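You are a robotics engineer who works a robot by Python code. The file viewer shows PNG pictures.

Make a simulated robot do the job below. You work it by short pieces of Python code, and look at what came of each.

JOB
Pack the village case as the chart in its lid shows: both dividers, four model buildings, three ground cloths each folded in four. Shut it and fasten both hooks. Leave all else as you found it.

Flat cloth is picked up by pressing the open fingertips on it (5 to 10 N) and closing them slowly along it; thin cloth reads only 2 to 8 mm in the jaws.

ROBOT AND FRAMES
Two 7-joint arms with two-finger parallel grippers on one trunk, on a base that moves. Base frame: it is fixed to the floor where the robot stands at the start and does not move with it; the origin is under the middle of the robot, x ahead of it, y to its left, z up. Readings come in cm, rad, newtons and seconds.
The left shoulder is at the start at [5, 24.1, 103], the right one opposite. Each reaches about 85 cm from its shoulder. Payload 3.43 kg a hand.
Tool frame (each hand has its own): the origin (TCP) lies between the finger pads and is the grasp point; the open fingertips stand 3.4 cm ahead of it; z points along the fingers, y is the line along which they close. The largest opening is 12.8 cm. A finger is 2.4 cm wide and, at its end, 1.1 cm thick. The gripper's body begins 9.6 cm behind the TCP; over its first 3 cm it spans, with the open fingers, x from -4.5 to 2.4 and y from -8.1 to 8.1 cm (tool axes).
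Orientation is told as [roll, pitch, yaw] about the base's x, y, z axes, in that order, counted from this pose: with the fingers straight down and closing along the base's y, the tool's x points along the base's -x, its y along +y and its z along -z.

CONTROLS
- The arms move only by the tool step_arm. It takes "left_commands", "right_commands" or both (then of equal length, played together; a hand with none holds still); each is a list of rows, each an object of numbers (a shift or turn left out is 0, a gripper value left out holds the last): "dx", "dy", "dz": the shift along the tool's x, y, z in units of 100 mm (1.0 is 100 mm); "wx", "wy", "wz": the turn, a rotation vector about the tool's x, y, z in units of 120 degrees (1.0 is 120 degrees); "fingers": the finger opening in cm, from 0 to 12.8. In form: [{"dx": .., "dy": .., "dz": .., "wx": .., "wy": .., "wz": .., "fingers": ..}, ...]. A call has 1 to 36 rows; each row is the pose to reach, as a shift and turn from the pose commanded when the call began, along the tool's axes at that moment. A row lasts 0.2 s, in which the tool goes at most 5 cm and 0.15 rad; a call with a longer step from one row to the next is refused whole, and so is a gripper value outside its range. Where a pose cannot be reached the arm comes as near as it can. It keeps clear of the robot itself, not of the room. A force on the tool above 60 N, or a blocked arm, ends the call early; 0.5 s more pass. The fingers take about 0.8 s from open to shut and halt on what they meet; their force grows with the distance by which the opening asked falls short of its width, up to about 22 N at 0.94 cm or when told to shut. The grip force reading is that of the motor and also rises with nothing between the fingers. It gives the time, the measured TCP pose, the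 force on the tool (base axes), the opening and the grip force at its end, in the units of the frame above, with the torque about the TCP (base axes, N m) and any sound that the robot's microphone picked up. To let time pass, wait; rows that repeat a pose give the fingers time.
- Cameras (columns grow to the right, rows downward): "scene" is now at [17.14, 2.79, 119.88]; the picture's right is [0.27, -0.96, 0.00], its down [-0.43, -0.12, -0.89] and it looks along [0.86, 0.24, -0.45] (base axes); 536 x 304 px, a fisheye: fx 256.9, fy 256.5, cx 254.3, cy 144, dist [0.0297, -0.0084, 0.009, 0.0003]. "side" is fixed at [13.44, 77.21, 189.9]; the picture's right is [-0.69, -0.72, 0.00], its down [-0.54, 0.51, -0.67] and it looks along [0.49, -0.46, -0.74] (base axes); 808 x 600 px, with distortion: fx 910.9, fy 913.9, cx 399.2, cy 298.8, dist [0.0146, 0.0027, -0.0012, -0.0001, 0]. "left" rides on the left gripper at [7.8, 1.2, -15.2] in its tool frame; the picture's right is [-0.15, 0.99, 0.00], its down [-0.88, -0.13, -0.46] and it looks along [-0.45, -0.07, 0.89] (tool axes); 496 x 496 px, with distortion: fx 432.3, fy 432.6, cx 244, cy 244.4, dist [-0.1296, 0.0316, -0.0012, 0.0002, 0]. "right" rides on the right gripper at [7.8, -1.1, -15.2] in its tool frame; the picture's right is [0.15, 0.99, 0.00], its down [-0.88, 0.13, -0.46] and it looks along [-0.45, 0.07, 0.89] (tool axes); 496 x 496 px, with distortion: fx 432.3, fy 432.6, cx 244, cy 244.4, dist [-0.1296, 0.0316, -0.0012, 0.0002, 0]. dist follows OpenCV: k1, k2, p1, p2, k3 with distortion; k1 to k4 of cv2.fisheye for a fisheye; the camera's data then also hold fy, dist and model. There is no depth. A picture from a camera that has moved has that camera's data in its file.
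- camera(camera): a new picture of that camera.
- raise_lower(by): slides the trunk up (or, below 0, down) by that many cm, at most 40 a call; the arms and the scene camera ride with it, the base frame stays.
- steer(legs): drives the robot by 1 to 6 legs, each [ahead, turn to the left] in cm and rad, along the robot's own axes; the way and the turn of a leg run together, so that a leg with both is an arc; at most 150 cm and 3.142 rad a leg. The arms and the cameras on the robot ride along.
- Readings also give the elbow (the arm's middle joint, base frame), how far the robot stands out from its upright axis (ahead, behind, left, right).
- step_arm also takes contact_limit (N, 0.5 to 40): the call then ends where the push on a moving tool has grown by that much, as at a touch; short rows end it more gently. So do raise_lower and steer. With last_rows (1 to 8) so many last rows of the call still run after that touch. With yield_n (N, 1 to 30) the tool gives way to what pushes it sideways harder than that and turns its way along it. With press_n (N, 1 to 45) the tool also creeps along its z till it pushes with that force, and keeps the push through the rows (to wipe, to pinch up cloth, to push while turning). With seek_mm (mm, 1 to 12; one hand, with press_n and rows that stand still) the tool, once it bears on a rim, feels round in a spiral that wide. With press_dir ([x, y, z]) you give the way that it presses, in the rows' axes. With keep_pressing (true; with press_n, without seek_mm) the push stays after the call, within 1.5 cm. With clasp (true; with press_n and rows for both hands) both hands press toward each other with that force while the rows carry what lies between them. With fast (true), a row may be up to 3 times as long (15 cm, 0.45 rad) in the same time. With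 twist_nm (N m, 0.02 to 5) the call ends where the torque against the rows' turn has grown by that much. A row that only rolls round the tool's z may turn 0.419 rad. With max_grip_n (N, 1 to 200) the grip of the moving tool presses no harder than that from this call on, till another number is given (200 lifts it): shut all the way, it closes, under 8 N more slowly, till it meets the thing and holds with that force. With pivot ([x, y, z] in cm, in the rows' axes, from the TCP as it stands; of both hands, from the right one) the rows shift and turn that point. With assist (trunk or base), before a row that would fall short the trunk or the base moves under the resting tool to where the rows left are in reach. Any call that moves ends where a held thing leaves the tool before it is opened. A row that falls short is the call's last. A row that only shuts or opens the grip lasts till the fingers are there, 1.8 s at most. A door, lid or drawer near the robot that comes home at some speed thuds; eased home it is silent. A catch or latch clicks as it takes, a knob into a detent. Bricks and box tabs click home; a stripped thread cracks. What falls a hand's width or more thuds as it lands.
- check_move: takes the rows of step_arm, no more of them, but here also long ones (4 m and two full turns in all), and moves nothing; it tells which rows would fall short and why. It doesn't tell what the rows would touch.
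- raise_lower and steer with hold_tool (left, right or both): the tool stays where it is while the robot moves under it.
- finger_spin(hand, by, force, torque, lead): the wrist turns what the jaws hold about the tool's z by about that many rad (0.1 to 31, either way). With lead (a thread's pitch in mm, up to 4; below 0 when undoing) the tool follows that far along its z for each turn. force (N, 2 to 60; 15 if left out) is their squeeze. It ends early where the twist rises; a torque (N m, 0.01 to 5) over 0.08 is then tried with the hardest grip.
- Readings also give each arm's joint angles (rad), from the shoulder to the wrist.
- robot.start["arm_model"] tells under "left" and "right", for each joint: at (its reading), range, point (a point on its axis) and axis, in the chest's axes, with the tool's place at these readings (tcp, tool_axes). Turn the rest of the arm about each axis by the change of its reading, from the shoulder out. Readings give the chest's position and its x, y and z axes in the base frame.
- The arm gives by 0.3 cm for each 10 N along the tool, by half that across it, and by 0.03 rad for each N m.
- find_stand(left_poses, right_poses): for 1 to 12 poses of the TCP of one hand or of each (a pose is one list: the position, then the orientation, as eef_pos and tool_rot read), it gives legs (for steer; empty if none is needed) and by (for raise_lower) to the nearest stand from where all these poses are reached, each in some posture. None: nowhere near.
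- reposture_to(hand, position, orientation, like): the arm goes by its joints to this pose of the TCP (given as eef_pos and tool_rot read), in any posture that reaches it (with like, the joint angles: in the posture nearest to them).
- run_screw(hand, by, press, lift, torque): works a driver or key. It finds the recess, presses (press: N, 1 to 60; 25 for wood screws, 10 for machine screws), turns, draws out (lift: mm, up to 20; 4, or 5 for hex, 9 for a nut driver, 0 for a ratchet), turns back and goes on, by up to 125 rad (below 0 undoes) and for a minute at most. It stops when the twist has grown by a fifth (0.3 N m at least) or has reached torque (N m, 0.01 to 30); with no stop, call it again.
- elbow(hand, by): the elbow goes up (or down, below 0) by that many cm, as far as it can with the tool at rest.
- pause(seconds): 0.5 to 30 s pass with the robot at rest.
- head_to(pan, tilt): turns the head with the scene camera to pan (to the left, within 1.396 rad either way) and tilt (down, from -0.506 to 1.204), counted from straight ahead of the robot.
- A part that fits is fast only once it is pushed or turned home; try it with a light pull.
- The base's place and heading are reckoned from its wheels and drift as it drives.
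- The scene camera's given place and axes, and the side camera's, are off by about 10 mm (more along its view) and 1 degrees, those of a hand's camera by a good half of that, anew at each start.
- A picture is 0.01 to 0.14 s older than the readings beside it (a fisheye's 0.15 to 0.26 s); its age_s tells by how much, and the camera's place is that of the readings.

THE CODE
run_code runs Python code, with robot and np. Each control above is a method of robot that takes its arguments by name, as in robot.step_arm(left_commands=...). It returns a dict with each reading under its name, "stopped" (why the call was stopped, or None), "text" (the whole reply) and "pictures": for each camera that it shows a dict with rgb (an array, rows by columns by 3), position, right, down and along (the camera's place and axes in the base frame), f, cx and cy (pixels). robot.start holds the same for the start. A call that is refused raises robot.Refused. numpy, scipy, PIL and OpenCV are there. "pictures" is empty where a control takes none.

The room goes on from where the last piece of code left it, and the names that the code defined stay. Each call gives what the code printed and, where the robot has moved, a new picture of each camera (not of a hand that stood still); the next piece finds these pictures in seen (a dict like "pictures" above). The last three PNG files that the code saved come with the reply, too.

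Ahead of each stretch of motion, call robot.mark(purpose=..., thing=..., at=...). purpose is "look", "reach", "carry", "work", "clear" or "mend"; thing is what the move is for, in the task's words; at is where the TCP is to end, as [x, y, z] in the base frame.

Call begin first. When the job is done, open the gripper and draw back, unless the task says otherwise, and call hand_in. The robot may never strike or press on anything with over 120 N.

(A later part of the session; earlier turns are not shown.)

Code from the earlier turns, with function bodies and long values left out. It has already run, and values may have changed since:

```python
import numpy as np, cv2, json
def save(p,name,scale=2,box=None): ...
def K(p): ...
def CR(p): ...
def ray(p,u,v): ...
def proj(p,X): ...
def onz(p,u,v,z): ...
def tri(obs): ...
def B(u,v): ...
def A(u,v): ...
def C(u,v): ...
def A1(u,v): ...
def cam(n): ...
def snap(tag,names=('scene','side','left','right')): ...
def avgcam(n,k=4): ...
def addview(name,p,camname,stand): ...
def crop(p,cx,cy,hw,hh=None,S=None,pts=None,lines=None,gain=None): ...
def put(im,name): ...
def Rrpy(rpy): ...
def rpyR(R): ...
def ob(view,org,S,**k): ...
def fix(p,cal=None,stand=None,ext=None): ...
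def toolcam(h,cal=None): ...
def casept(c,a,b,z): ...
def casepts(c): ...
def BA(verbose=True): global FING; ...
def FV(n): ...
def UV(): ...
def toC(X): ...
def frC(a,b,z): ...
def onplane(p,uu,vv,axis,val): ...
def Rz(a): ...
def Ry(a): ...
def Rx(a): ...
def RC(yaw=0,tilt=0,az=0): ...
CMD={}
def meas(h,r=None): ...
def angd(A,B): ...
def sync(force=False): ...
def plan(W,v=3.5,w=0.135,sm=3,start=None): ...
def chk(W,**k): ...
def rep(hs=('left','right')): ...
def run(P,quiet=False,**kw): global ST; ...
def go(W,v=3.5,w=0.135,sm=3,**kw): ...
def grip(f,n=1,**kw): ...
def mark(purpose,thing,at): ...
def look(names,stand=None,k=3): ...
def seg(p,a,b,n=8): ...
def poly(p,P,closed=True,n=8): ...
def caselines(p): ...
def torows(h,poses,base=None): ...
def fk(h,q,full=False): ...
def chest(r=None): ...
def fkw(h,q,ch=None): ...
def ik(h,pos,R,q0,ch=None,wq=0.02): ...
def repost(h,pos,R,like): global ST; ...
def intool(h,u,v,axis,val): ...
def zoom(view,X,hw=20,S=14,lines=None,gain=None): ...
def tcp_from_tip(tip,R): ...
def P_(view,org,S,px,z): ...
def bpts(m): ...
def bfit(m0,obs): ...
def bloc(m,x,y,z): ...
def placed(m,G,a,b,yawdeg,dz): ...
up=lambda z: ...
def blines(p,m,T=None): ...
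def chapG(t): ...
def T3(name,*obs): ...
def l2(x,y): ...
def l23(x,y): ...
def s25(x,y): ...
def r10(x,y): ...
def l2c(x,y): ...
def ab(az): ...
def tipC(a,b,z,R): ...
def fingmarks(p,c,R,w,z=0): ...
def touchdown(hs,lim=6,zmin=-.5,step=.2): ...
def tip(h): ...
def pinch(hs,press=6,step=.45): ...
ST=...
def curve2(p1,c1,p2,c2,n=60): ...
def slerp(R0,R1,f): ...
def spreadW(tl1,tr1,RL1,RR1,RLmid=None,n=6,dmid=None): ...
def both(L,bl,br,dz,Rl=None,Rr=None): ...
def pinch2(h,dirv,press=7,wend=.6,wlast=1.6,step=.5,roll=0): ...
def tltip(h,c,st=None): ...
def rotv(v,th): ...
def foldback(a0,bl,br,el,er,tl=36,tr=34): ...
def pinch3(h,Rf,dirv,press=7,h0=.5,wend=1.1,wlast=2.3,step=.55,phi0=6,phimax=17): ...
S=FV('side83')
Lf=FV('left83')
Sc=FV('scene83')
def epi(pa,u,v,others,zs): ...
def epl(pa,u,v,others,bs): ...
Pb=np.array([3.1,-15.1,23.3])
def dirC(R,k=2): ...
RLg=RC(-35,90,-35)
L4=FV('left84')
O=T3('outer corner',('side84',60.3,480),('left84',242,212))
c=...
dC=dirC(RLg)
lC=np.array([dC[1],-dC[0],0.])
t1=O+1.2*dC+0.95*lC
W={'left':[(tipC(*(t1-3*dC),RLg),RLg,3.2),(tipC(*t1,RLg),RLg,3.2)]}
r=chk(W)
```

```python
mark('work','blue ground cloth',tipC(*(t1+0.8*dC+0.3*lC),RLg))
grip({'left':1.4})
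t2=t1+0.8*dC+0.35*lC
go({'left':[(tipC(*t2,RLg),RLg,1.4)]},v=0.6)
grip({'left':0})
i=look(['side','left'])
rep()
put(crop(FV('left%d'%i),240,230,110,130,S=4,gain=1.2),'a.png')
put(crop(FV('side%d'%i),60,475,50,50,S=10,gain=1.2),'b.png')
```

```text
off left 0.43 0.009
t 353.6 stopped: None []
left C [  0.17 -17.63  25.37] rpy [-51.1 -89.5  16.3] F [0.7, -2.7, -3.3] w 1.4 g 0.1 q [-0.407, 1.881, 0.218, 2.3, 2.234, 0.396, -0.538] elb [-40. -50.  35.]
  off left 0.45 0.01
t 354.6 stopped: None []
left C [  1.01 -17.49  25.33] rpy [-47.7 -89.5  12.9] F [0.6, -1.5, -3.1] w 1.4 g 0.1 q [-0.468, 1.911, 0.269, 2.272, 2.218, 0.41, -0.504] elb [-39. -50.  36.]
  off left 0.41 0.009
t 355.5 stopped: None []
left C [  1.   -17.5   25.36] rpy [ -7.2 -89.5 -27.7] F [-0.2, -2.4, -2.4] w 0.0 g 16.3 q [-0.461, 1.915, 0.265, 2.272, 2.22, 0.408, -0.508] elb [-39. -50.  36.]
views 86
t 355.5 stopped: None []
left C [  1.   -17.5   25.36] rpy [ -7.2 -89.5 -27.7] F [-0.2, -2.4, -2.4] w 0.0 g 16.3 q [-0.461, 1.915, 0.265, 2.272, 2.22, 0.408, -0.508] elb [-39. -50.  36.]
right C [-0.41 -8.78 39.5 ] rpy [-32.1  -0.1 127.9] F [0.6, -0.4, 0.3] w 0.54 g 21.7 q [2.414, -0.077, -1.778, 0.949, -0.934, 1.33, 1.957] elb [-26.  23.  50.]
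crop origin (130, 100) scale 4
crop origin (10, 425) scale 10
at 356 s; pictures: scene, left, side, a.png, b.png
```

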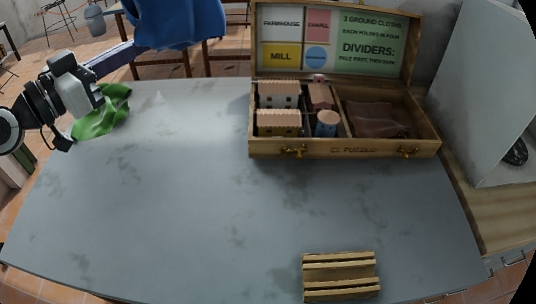

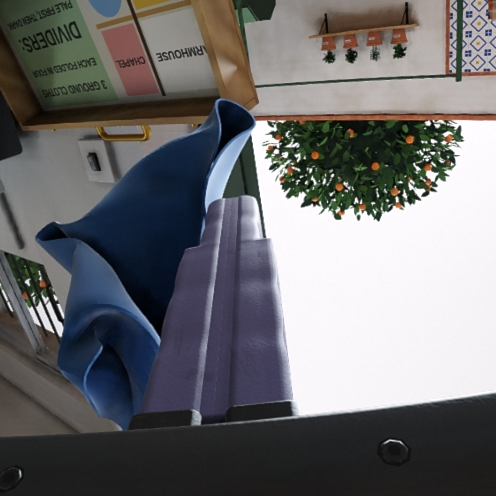

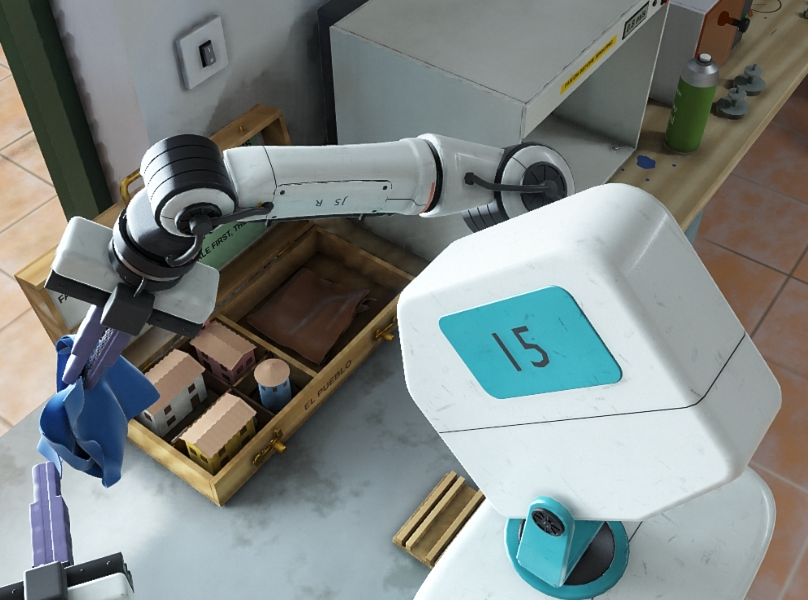

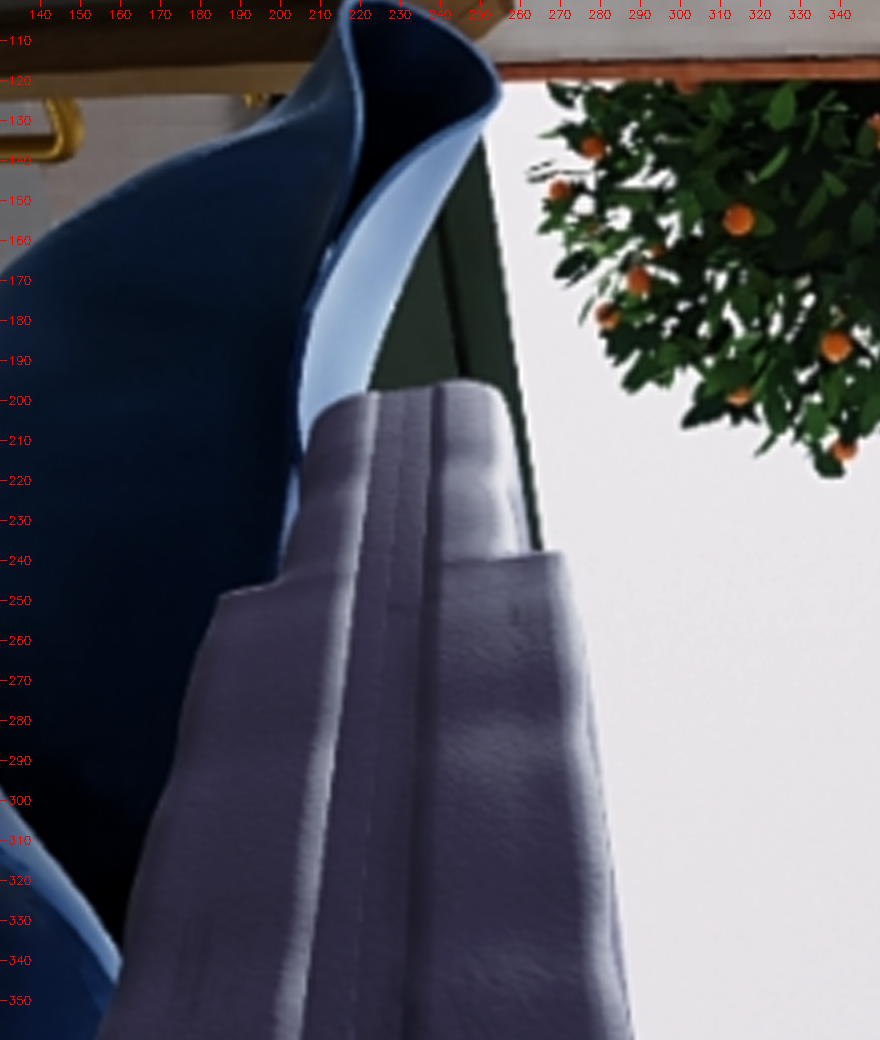

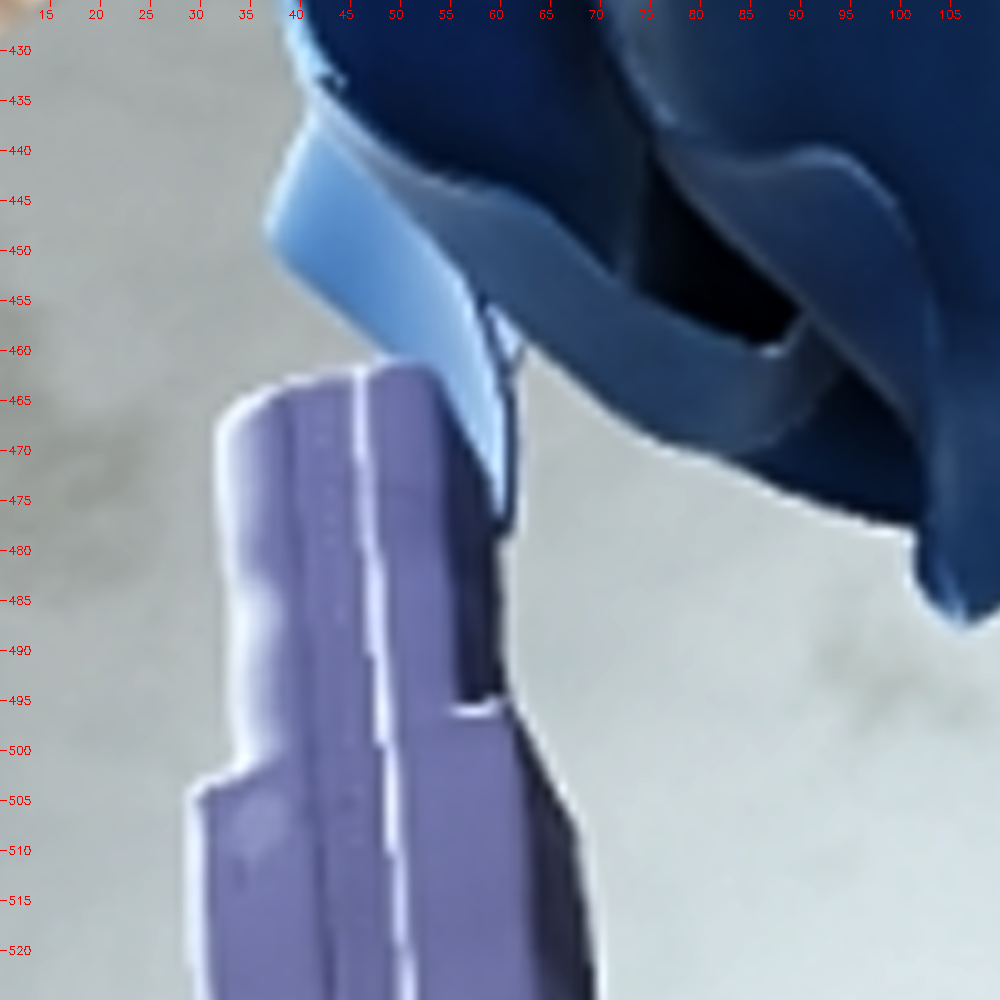

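```python
L5=FV('left85');L6=FV('left86')
print(proj(L5,frC(*O)),proj(L5,frC(*Pb)))
print('side 60.5 480'); epi(FV('side85'),61,480,['left83','left84','left85','left86','scene83'],[20,21,22,23,24,25,26])
T3('a',('left84',242,212),('left85',220,252))
T3('loop',('left84',272,117),('left85',260,116),('left86',255,122),('left83',333,245))
T3('cross',('left84',238,187),('left85',212,210))
put(crop(L5,225,210,30,60,S=10,gain=1.4),'a.png')
put(crop(L4,245,180,30,60,S=10,gain=1.4),'b.png')
```

```text
[[214.83893575 246.67851597]] [[217.87760663 176.66884483]]
side 60.5 480
    [  5.4 -14.4  20. ] ('left83', [302, 228]) ('left84', [249, 92]) ('left85', [225, 90]) ('left86', [216, 97]) ('scene83', [168, 61])
    [  4.7 -14.6  21. ] ('left83', [298, 242]) ('left84', [248, 112]) ('left85', [223, 116]) ('left86', [214, 123]) ('scene83', [164, 58])
    [  4.  -14.9  22. ] ('left83', [294, 257]) ('left84', [246, 132]) ('left85', [221, 142]) ('left86', [212, 150]) ('scene83', [160, 55])
    [  3.3 -15.1  23. ] ('left83', [290, 272]) ('left84', [245, 153]) ('left85', [220, 169]) ('left86', [210, 178]) ('scene83', [157, 52])
    [  2.6 -15.4  24. ] ('left83', [286, 287]) ('left84', [244, 174]) ('left85', [217, 197]) ('left86', [208, 207]) ('scene83', [153, 49])
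    [  1.8 -15.6  25. ] ('left83', [282, 303]) ('left84', [243, 196]) ('left85', [215, 225]) ('left86', [206, 236]) ('scene83', [148, 46])
    [  1.1 -15.8  26. ] ('left83', [277, 319]) ('left84', [241, 218]) ('left85', [213, 254]) ('left86', [204, 266]) ('scene83', [144, 42])
a [  0.7 -16.4  25.5] [0.16 0.16]
loop [  9.3 -13.4  22.1] [0.26 0.05 0.09 0.16]
cross [  3.7 -13.8  25.3] [0.02 0.02]
crop origin (195, 150) scale 10
crop origin (215, 120) scale 10
at 356 s; pictures: a.png, b.png
```

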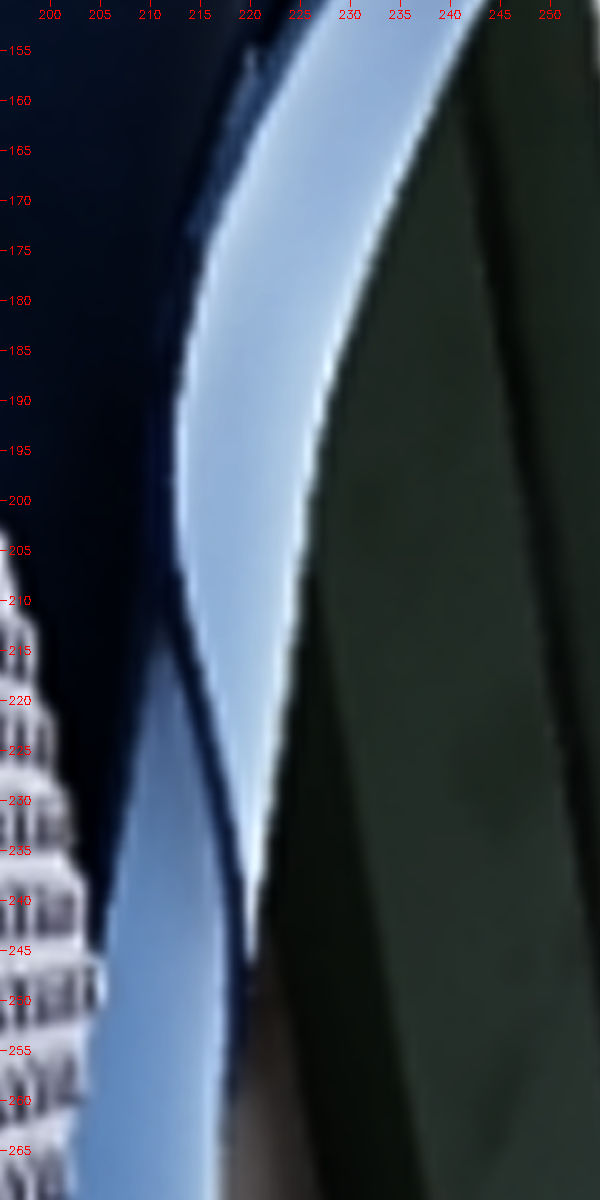

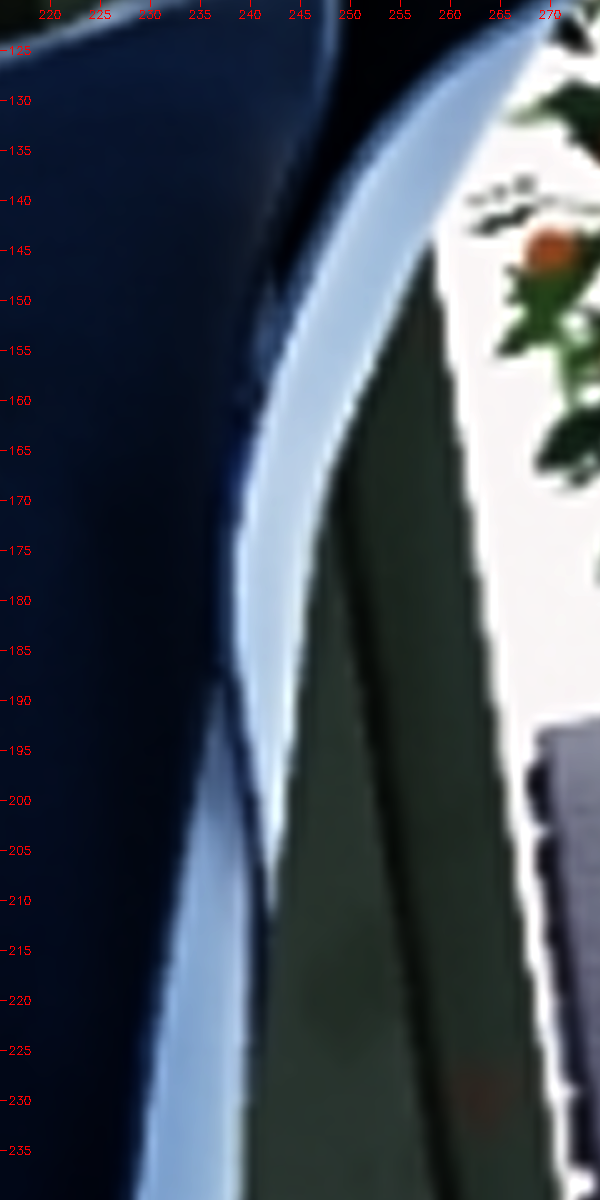

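```python
S5=FV('side85')
T3('corner',('side85',61,480),('scene83',156,51),('left85',214.5,173),('left84',240,158))
upL5=[(214.5,173),(212,185),(211.5,200),(212.5,211),(215.5,222),(218,235),(219,248),(218,260)]
upS=[(61,480),(62,473),(61.5,466),(60,460),(57,453),(51,446),(45,440)]
print('up edge'); print(curve2(S5,upS,L5,upL5))
botL5=[(214.5,173),(221,160),(228,148),(238,135),(250,125),(259,119)]
botS=[(61,480),(56,471),(51,464),(45,457),(38,451)]
print('bottom edge'); print(curve2(S5,botS,L5,botL5))
inL5=[(223,110),(227,125),(226,142),(220,157),(215,175),(212,195),(210,212),(207,228),(204,250),(201,280),(196,315),(188,335)]
print('inner edge from left83'); print(curve2(Lf,[(281,313),(275,335),(268,355),(260,370)],L5,inL5))
print('inner edge from side'); print(curve2(S5,[(61.5,463),(63,459.5)],L5,inL5))
print('inner 84-85'); print(curve2(L4,[(248,120),(245,138),(241,155),(237,190),(233,210),(229,235),(227,260),(224,275)],Lf,[(305,236),(289,275),(281,313),(275,335),(268,355),(260,370),(252,382)]))
```

```text
corner [  3.  -15.   23.2] [0.14 0.12 0.12 0.14]
up edge
[[  1.9  -15.57  24.91   0.  ]
 [  2.5  -14.96  24.88   0.  ]
 [  2.97 -14.54  25.2    0.  ]
 [  3.27 -14.3   25.71   0.  ]
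 [  3.2  -14.27  27.02   0.  ]
 [  3.86 -14.    27.43   0.52]
 [  4.44 -13.8   27.79   1.04]]
bottom edge
[[  3.46 -15.06  22.74   0.  ]
 [  5.01 -14.58  22.4    0.  ]
 [  6.27 -14.29  22.2    0.  ]
 [  7.57 -14.06  22.09   0.  ]
 [  8.7  -13.93  22.11   0.24]]
inner edge from left83
[[  2.81 -13.95  26.18   0.06]
 [  1.76 -14.22  27.66   0.06]
 [  0.89 -14.33  28.92   0.04]
 [ -0.06 -14.43  29.8    0.  ]]
inner edge from side
[[  4.58 -13.86  23.41   0.02]
 [  3.7  -13.86  24.88   0.  ]]
inner 84-85
[[  5.13 -14.29  21.54   0.06]
 [  4.35 -14.47  22.37   0.14]
 [  3.59 -14.52  23.32   0.14]
 [  2.85 -14.44  25.1    0.12]
 [  2.59 -14.07  26.38   0.02]
 [  1.94 -13.96  27.79   0.02]
 [  0.84 -14.41  28.85   0.  ]
 [  0.09 -14.65  29.41   0.02]]
at 356 s; pictures: none, as the robot has not moved
```

```python
print(curve2(Sc,[(182,50),(176,49.7),(171,48.7),(167,47)],L5,[(226,96)]+inL5))
print(curve2(Sc,[(156,51),(160,50),(164,48.3),(167,47)],L5,botL5))
pts=[(3.0,-15.0,23.2),(5.01,-14.58,22.4),(6.27,-14.29,22.2),(8.8,-13.9,22.1),(8.5,-12.3,20.7),(4.58,-13.86,23.41),(3.7,-13.86,24.88),(2.8,-13.95,26.2)]
for c in pts: print(c,np.round(proj(Sc,frC(*c)),1),np.round(proj(L5,frC(*c)),0),np.round(proj(S5,frC(*c)),0))
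# average several scene frames for a cleaner look
i=look(['scene'],k=10)
put(crop(FV('scene%d'%i),170,45,25,14,S=24,gain=2.5),'a.png')
```

```text
[[  8.11 -12.18  20.83   0.04]
 [  6.93 -12.91  21.52   0.02]
 [  6.14 -13.51  22.15   0.  ]
 [  5.1  -13.77  22.99   0.02]]
[[  3.1  -15.02  23.22   0.24]
 [  3.66 -14.58  23.19   0.  ]
 [  4.63 -14.19  23.01   0.  ]
 [  5.42 -13.91  22.86   0.  ]]
(3.0, -15.0, 23.2) [[156.4  51.9]] [[214. 175.]] [[ 63. 480.]]
(5.01, -14.58, 22.4) [[163.3  50.7]] [[231. 144.]] [[ 56. 471.]]
(6.27, -14.29, 22.2) [[167.1  48.4]] [[241. 133.]] [[ 51. 464.]]
(8.8, -13.9, 22.1) [[173.1  43. ]] [[262. 118.]] [[ 39. 450.]]
(8.5, -12.3, 20.7) [[182.   49.7]] [[231.  94.]] [[ 56. 449.]]
(4.58, -13.86, 23.41) [[165.2  46.2]] [[217. 167.]] [[ 61. 463.]]
(3.7, -13.86, 24.88) [[162.   40.6]] [[211. 202.]] [[ 63. 459.]]
(2.8, -13.95, 26.2) [[158.2  35.6]] [[206. 235.]] [[ 64. 457.]]
views 87
crop origin (145, 31) scale 24
at 356 s; pictures: a.png
```

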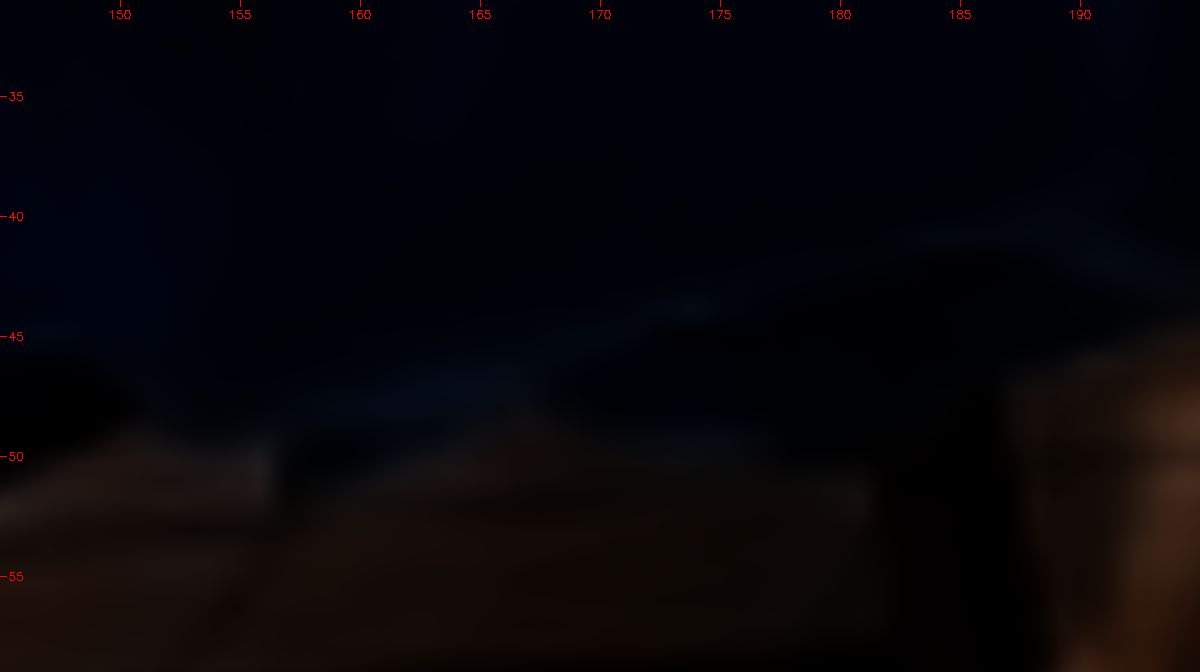

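```python
def dl(d,l,z): return d*dC+l*lC+np.array([0,0,z])
off=np.array(toC(CMD['left'][0]))-np.array(toC(ST['left']['pos'])) if False else None
print(type(CMD['left']), tip('left'))
tc=t2; tm=np.array(tip('left')); off=tc-tm; print(off)
g=dl(-4.7,14.25,23.3)+off
W={'left':[(tipC(*(dl(-7.0,14.8,24.8)+off),RLg),RLg,1.5),(tipC(*(dl(-7.2,14.25,23.3)+off),RLg),RLg,2.6),(tipC(*(dl(-6.8,14.25,23.3)+off),RLg),RLg,2.6),(tipC(*g,RLg),RLg,2.6)]}
r=chk(W)
if 'short' not in r['text']:
    mark('mend','blue ground cloth',tipC(*g,RLg))
    go(W,v=0.8,sm=1)
    i=look(['side','left','scene'])
    print(tip('left'),tltip('left',np.array([3,-15,23.2])))
    put(crop(FV('left%d'%i),240,230,110,130,S=4,gain=1.2),'a.png')
    put(crop(FV('side%d'%i),60,475,50,50,S=10,gain=1.2),'b.png')
    put(crop(FV('scene%d'%i),155,52,40,25,S=14,gain=1.3),'c.png')
```

```text
<class 'tuple'> [  3.79 -15.56  25.54]
[-0.08301884 -0.14608294  0.41      ]
4 rows: every row is in reach
  off left 0.37 0.01
t 357.5 stopped: None []
left C [  1.56 -16.31  23.18] rpy [-19.5 -89.5 -15.3] F [0.0, -1.3, -2.8] w 2.59 g 0.1 q [-0.628, 1.972, 0.347, 2.26, 2.208, 0.51, -0.511] elb [-37. -49.  36.]
views 88
[  4.35 -14.37  23.37] [-0.03 -0.25 -1.47]
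crop origin (130, 100) scale 4
crop origin (10, 425) scale 10
crop origin (115, 27) scale 14
at 358 s; pictures: scene, left, side, a.png, b.png, c.png
```

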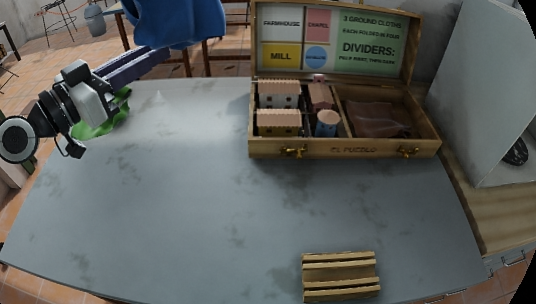

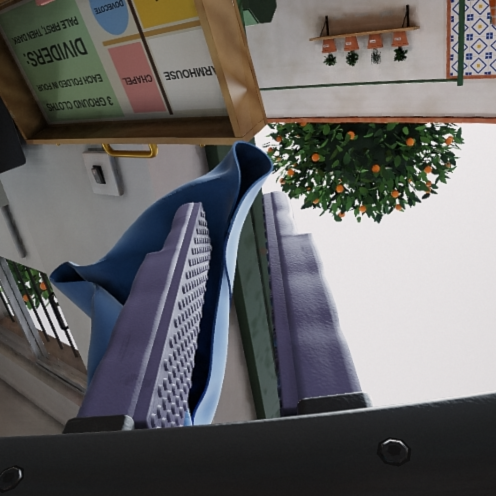

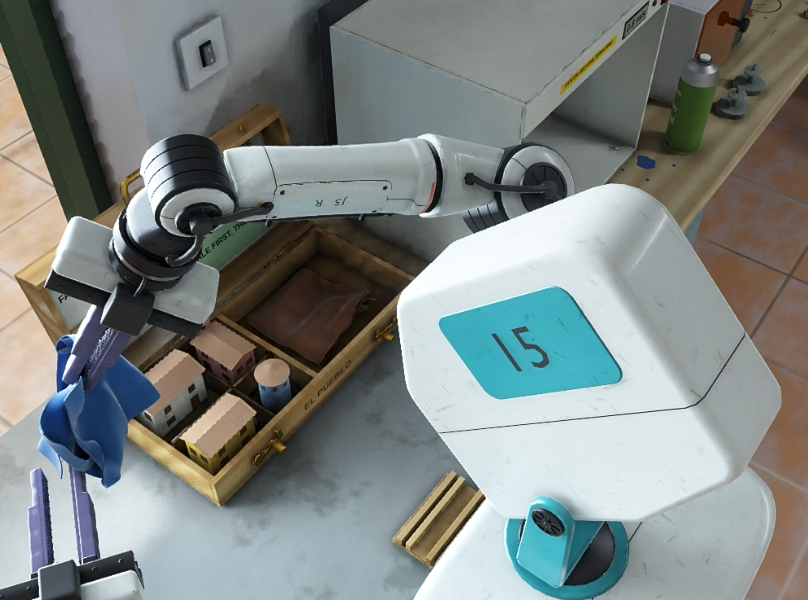

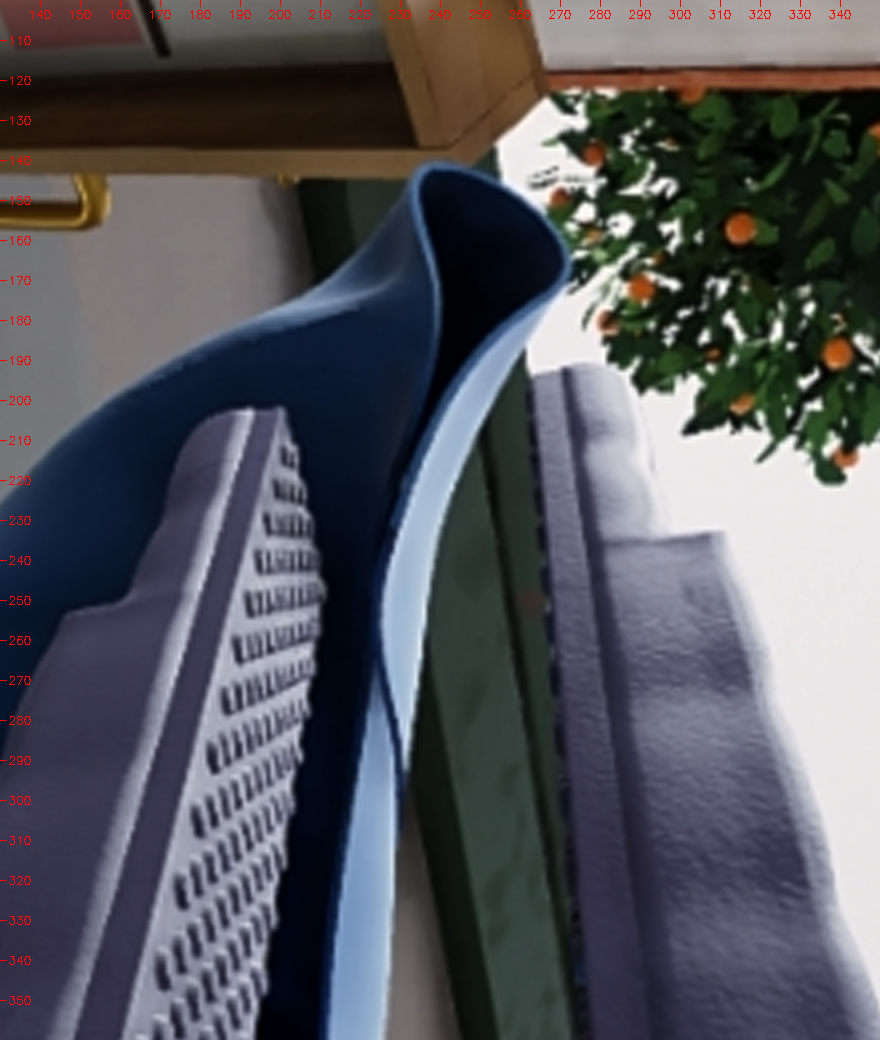

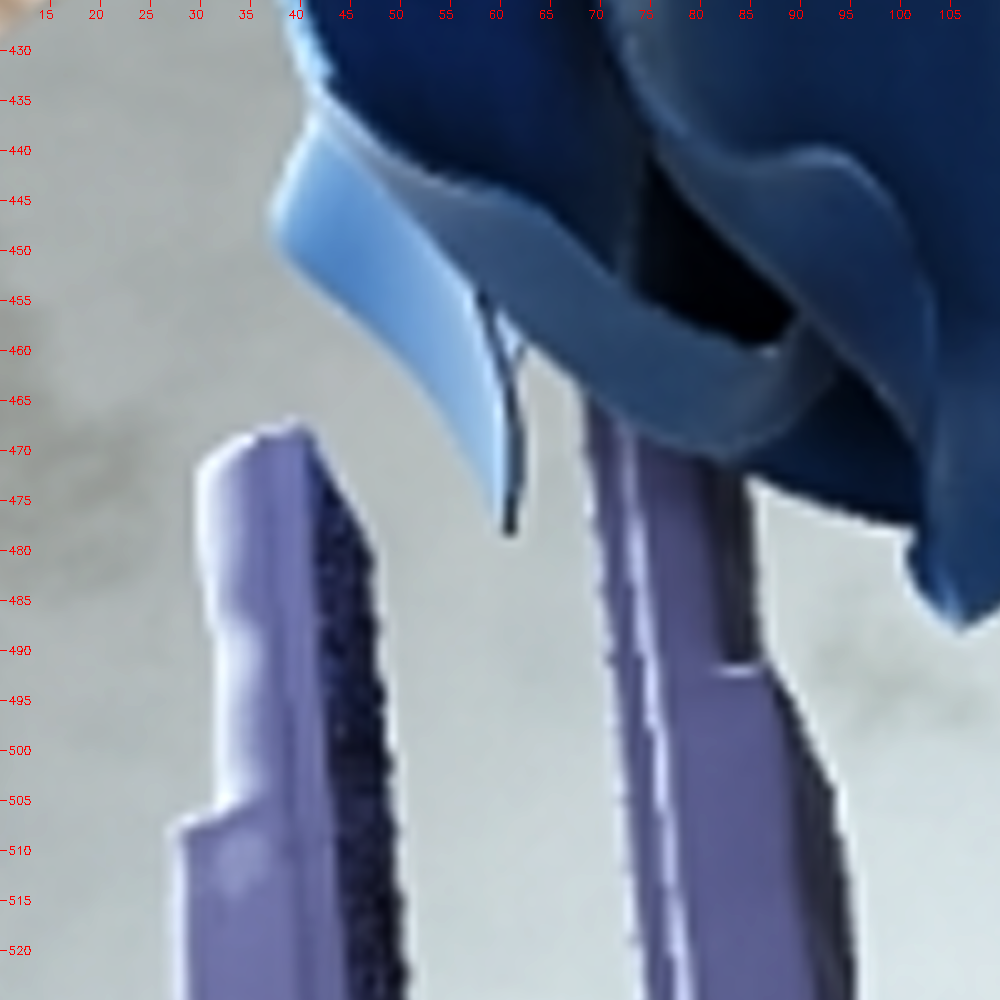

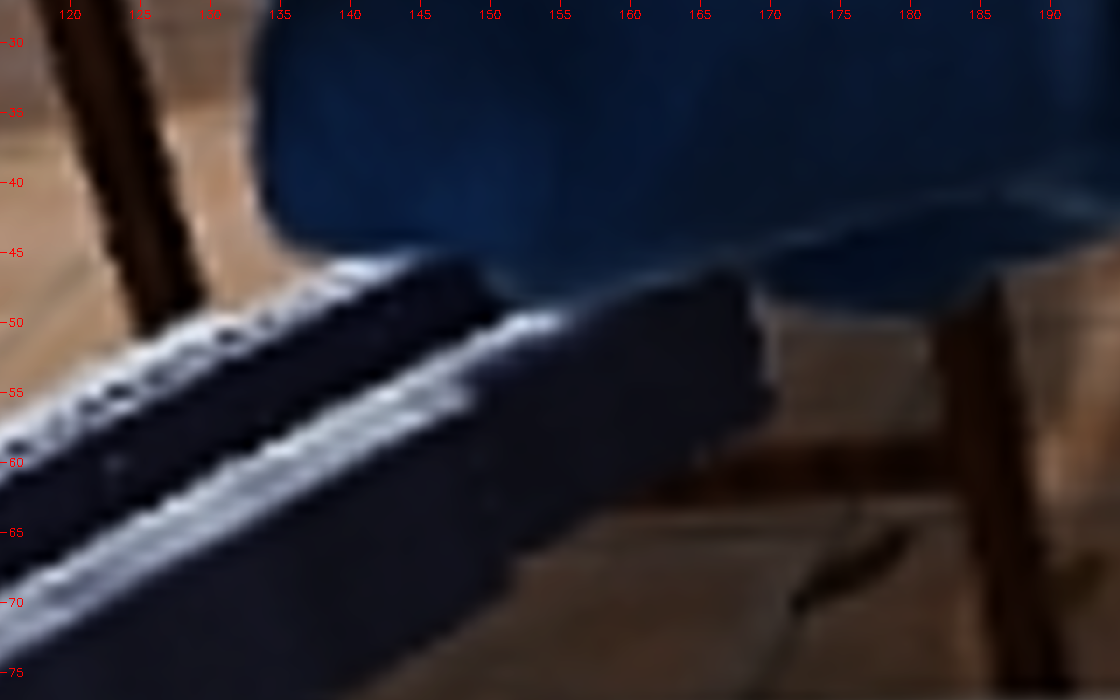

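```python
g2=g+0.35*dC-0.1*lC+np.array([0,0,-0.1])
mark('work','blue ground cloth',tipC(*g2,RLg))
go({'left':[(tipC(*g2,RLg),RLg,2.6)]},v=0.8,sm=1)
grip({'left':0})
i=look(['side','left'])
put(crop(FV('left%d'%i),240,230,110,130,S=4,gain=1.2),'a.png')
put(crop(FV('side%d'%i),60,475,50,50,S=10,gain=1.2),'b.png')
```

```text
off left 0.44 0.01
t 358.2 stopped: None []
left C [  1.81 -16.06  22.99] rpy [-16.7 -89.5 -18.1] F [0.0, -1.3, -3.5] w 2.59 g 0.0 q [-0.649, 1.991, 0.36, 2.253, 2.21, 0.527, -0.508] elb [-36. -49.  36.]
  off left 0.43 0.01
t 358.9 stopped: None []
left C [  1.81 -16.07  23.  ] rpy [-19.1 -89.5 -15.7] F [0.0, -1.3, -3.4] w 0.25 g 22.4 q [-0.651, 1.991, 0.36, 2.253, 2.211, 0.527, -0.508] elb [-36. -49.  37.]
views 89
crop origin (130, 100) scale 4
crop origin (10, 425) scale 10
at 359 s; pictures: scene, left, side, a.png, b.png
```

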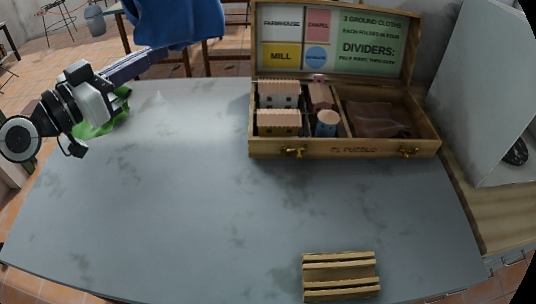

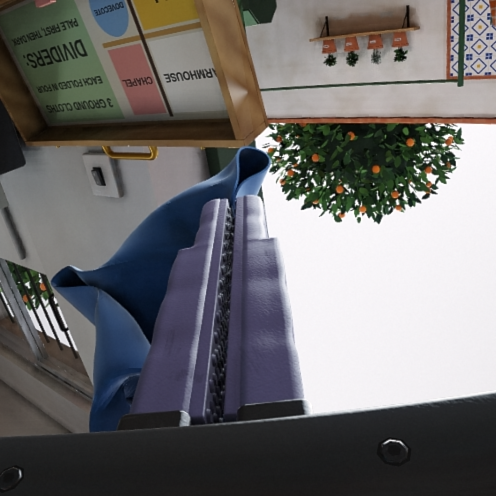

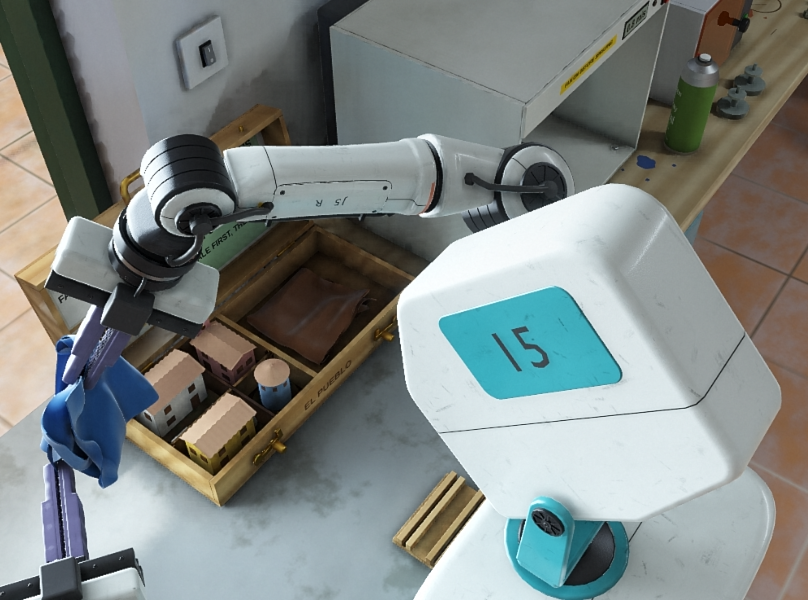

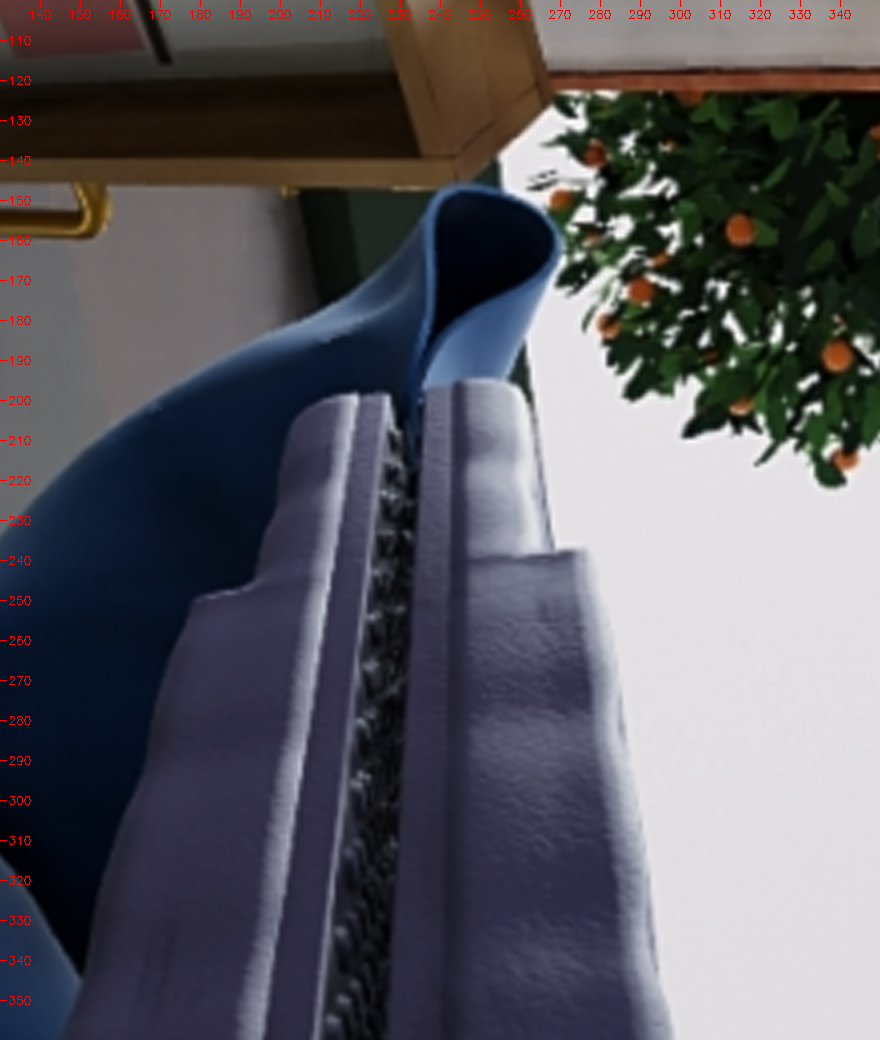

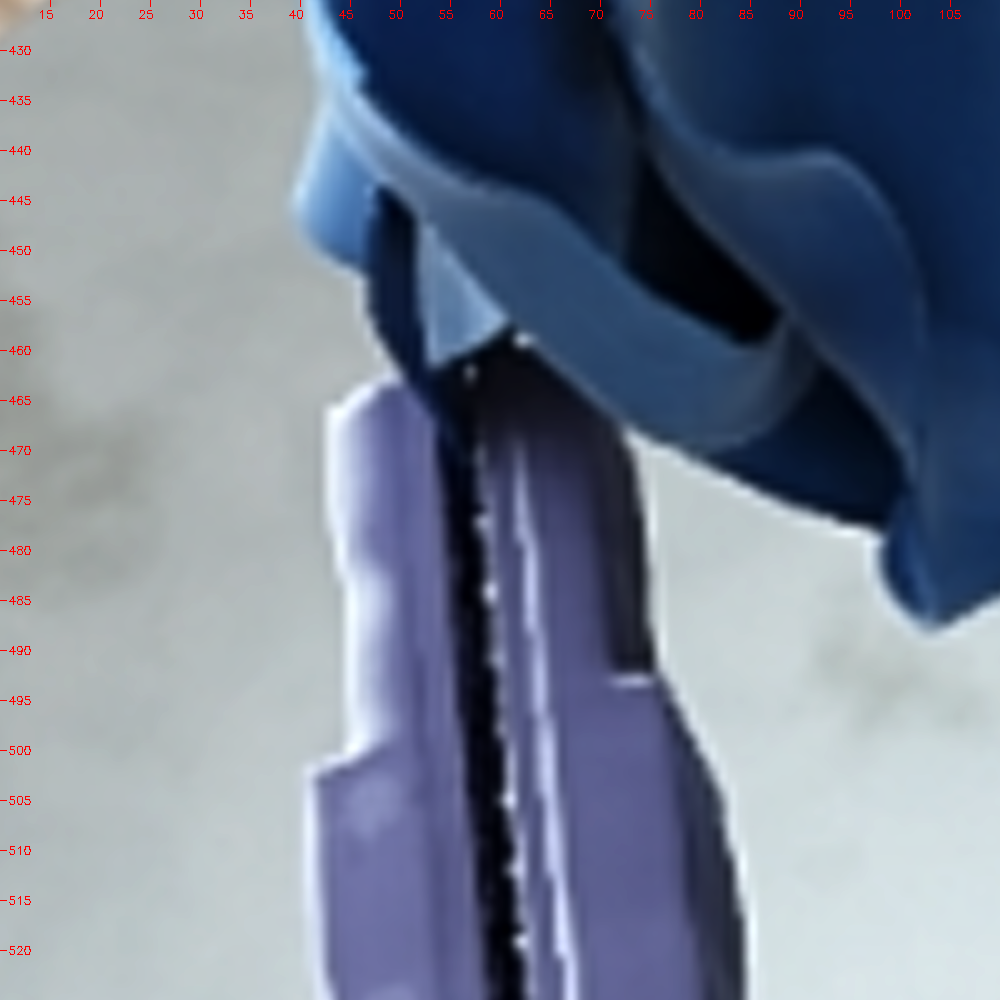

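```python
Ra=RC(-42,78,-38); Rb=RC(-58,52,-32); Rr0=RC(-222,32,42)
W={'left':[(tipC(0.5,-20.5,25.5,Ra),Ra,0),(tipC(-1.5,-23,36,Rb),Rb,0)],
   'right':[(tipC(1,-10,35,RC(-228,32,40)),RC(-228,32,40),0),(tipC(1,-9,30,Rr0),Rr0,0)]}
r=chk(W)
if 'short' not in r['text']:
    mark('mend','blue ground cloth',tipC(-1.5,-23,36,Rb))
    go(W,v=1.6)
    i=look(['side','left','right','scene'])
    put(crop(FV('side%d'%i),100,480,100,120,S=4,gain=1.2),'b.png')
```

```text
9 rows: every row is in reach
  off left 0.47 0.009
t 362.9 stopped: None []
left C [ -3.57 -24.24  37.5 ] rpy [ 28.8 -44.8 -70.3] F [1.3, -3.8, -6.1] w 0.22 g 21.9 q [0.136, 2.222, 0.291, 1.895, 2.457, -0.826, -0.611] elb [-46. -45.  46.]
right C [-0.35 -7.76 32.54] rpy [-32.   3. 137.] F [-0.6, 2.4, 2.2] w 0.54 g 22.3 q [2.337, 0.052, -1.806, 1.246, -1.016, 1.148, 1.901] elb [-24.  27.  48.]
views 90
crop origin (0, 360) scale 4
at 363 s; pictures: scene, right, left, side, b.png
```

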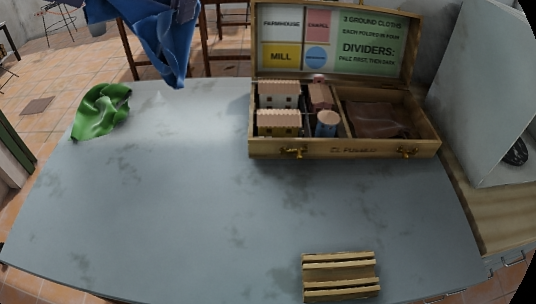

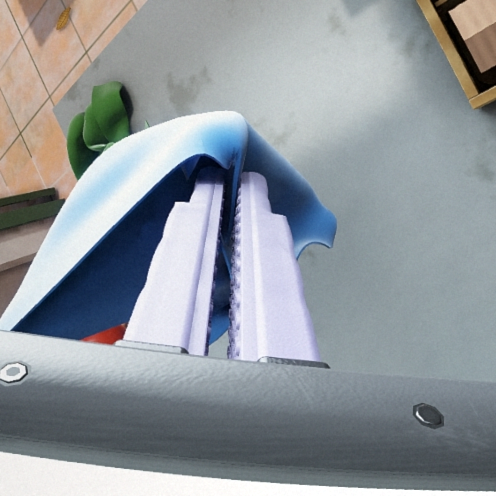

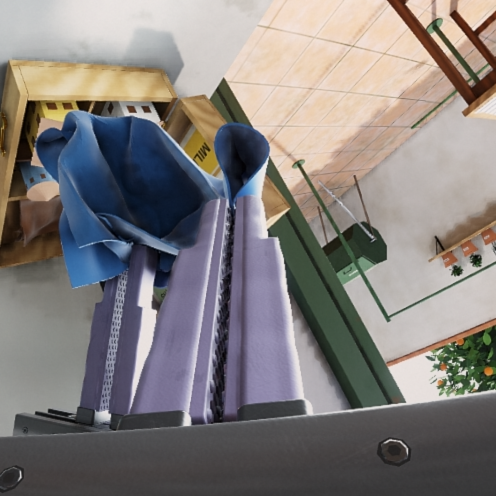

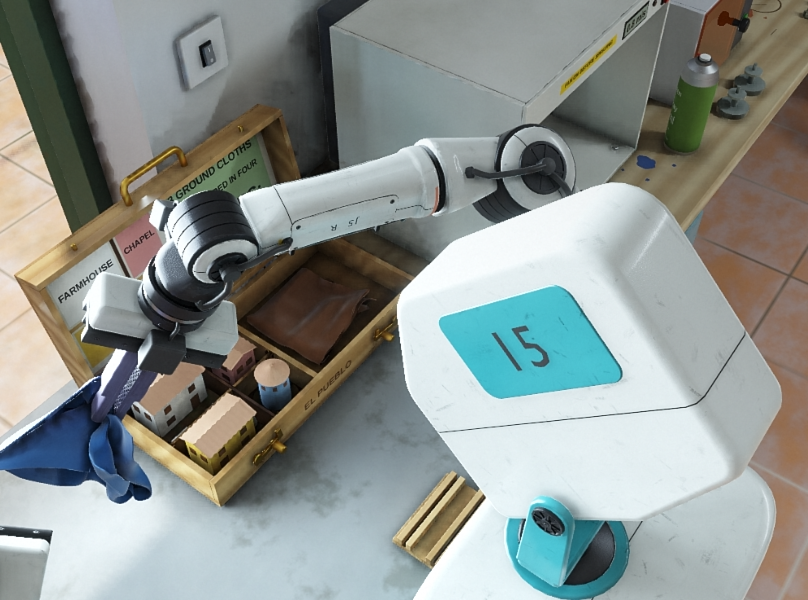

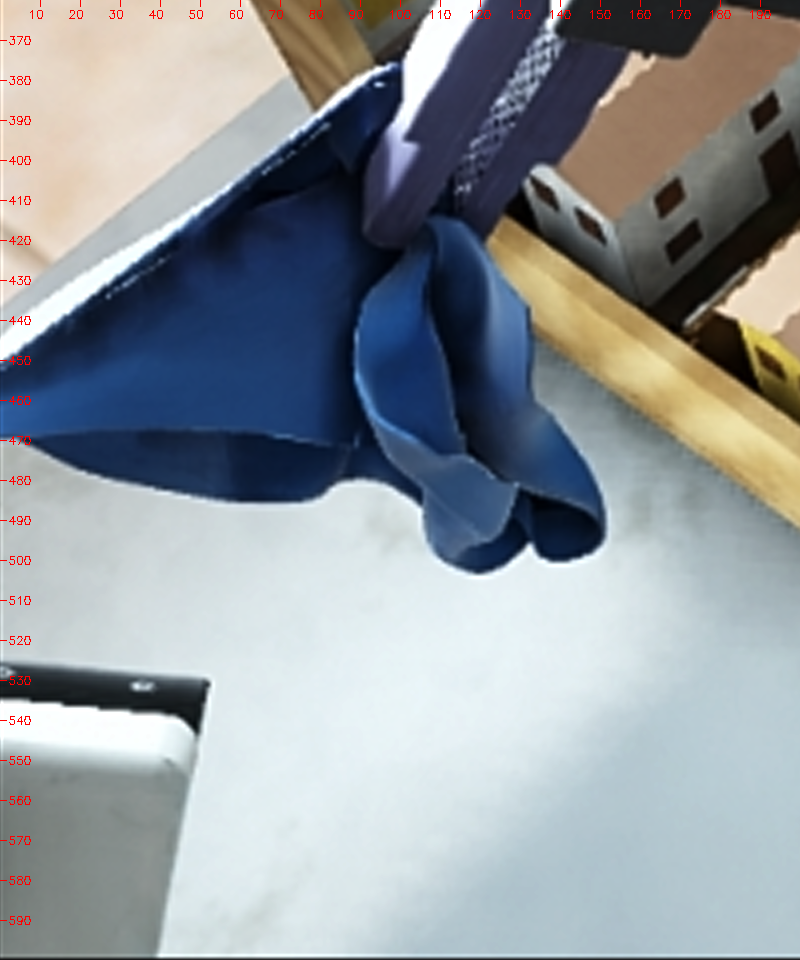

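```python
put(crop(FV('left90'),200,190,100,90,S=5,gain=1.2),'a.png')
put(crop(FV('left90'),235,200,30,40,S=12,gain=1.6),'b.png')
```

```text
crop origin (100, 100) scale 5
crop origin (205, 160) scale 12
at 363 s; pictures: a.png, b.png
```

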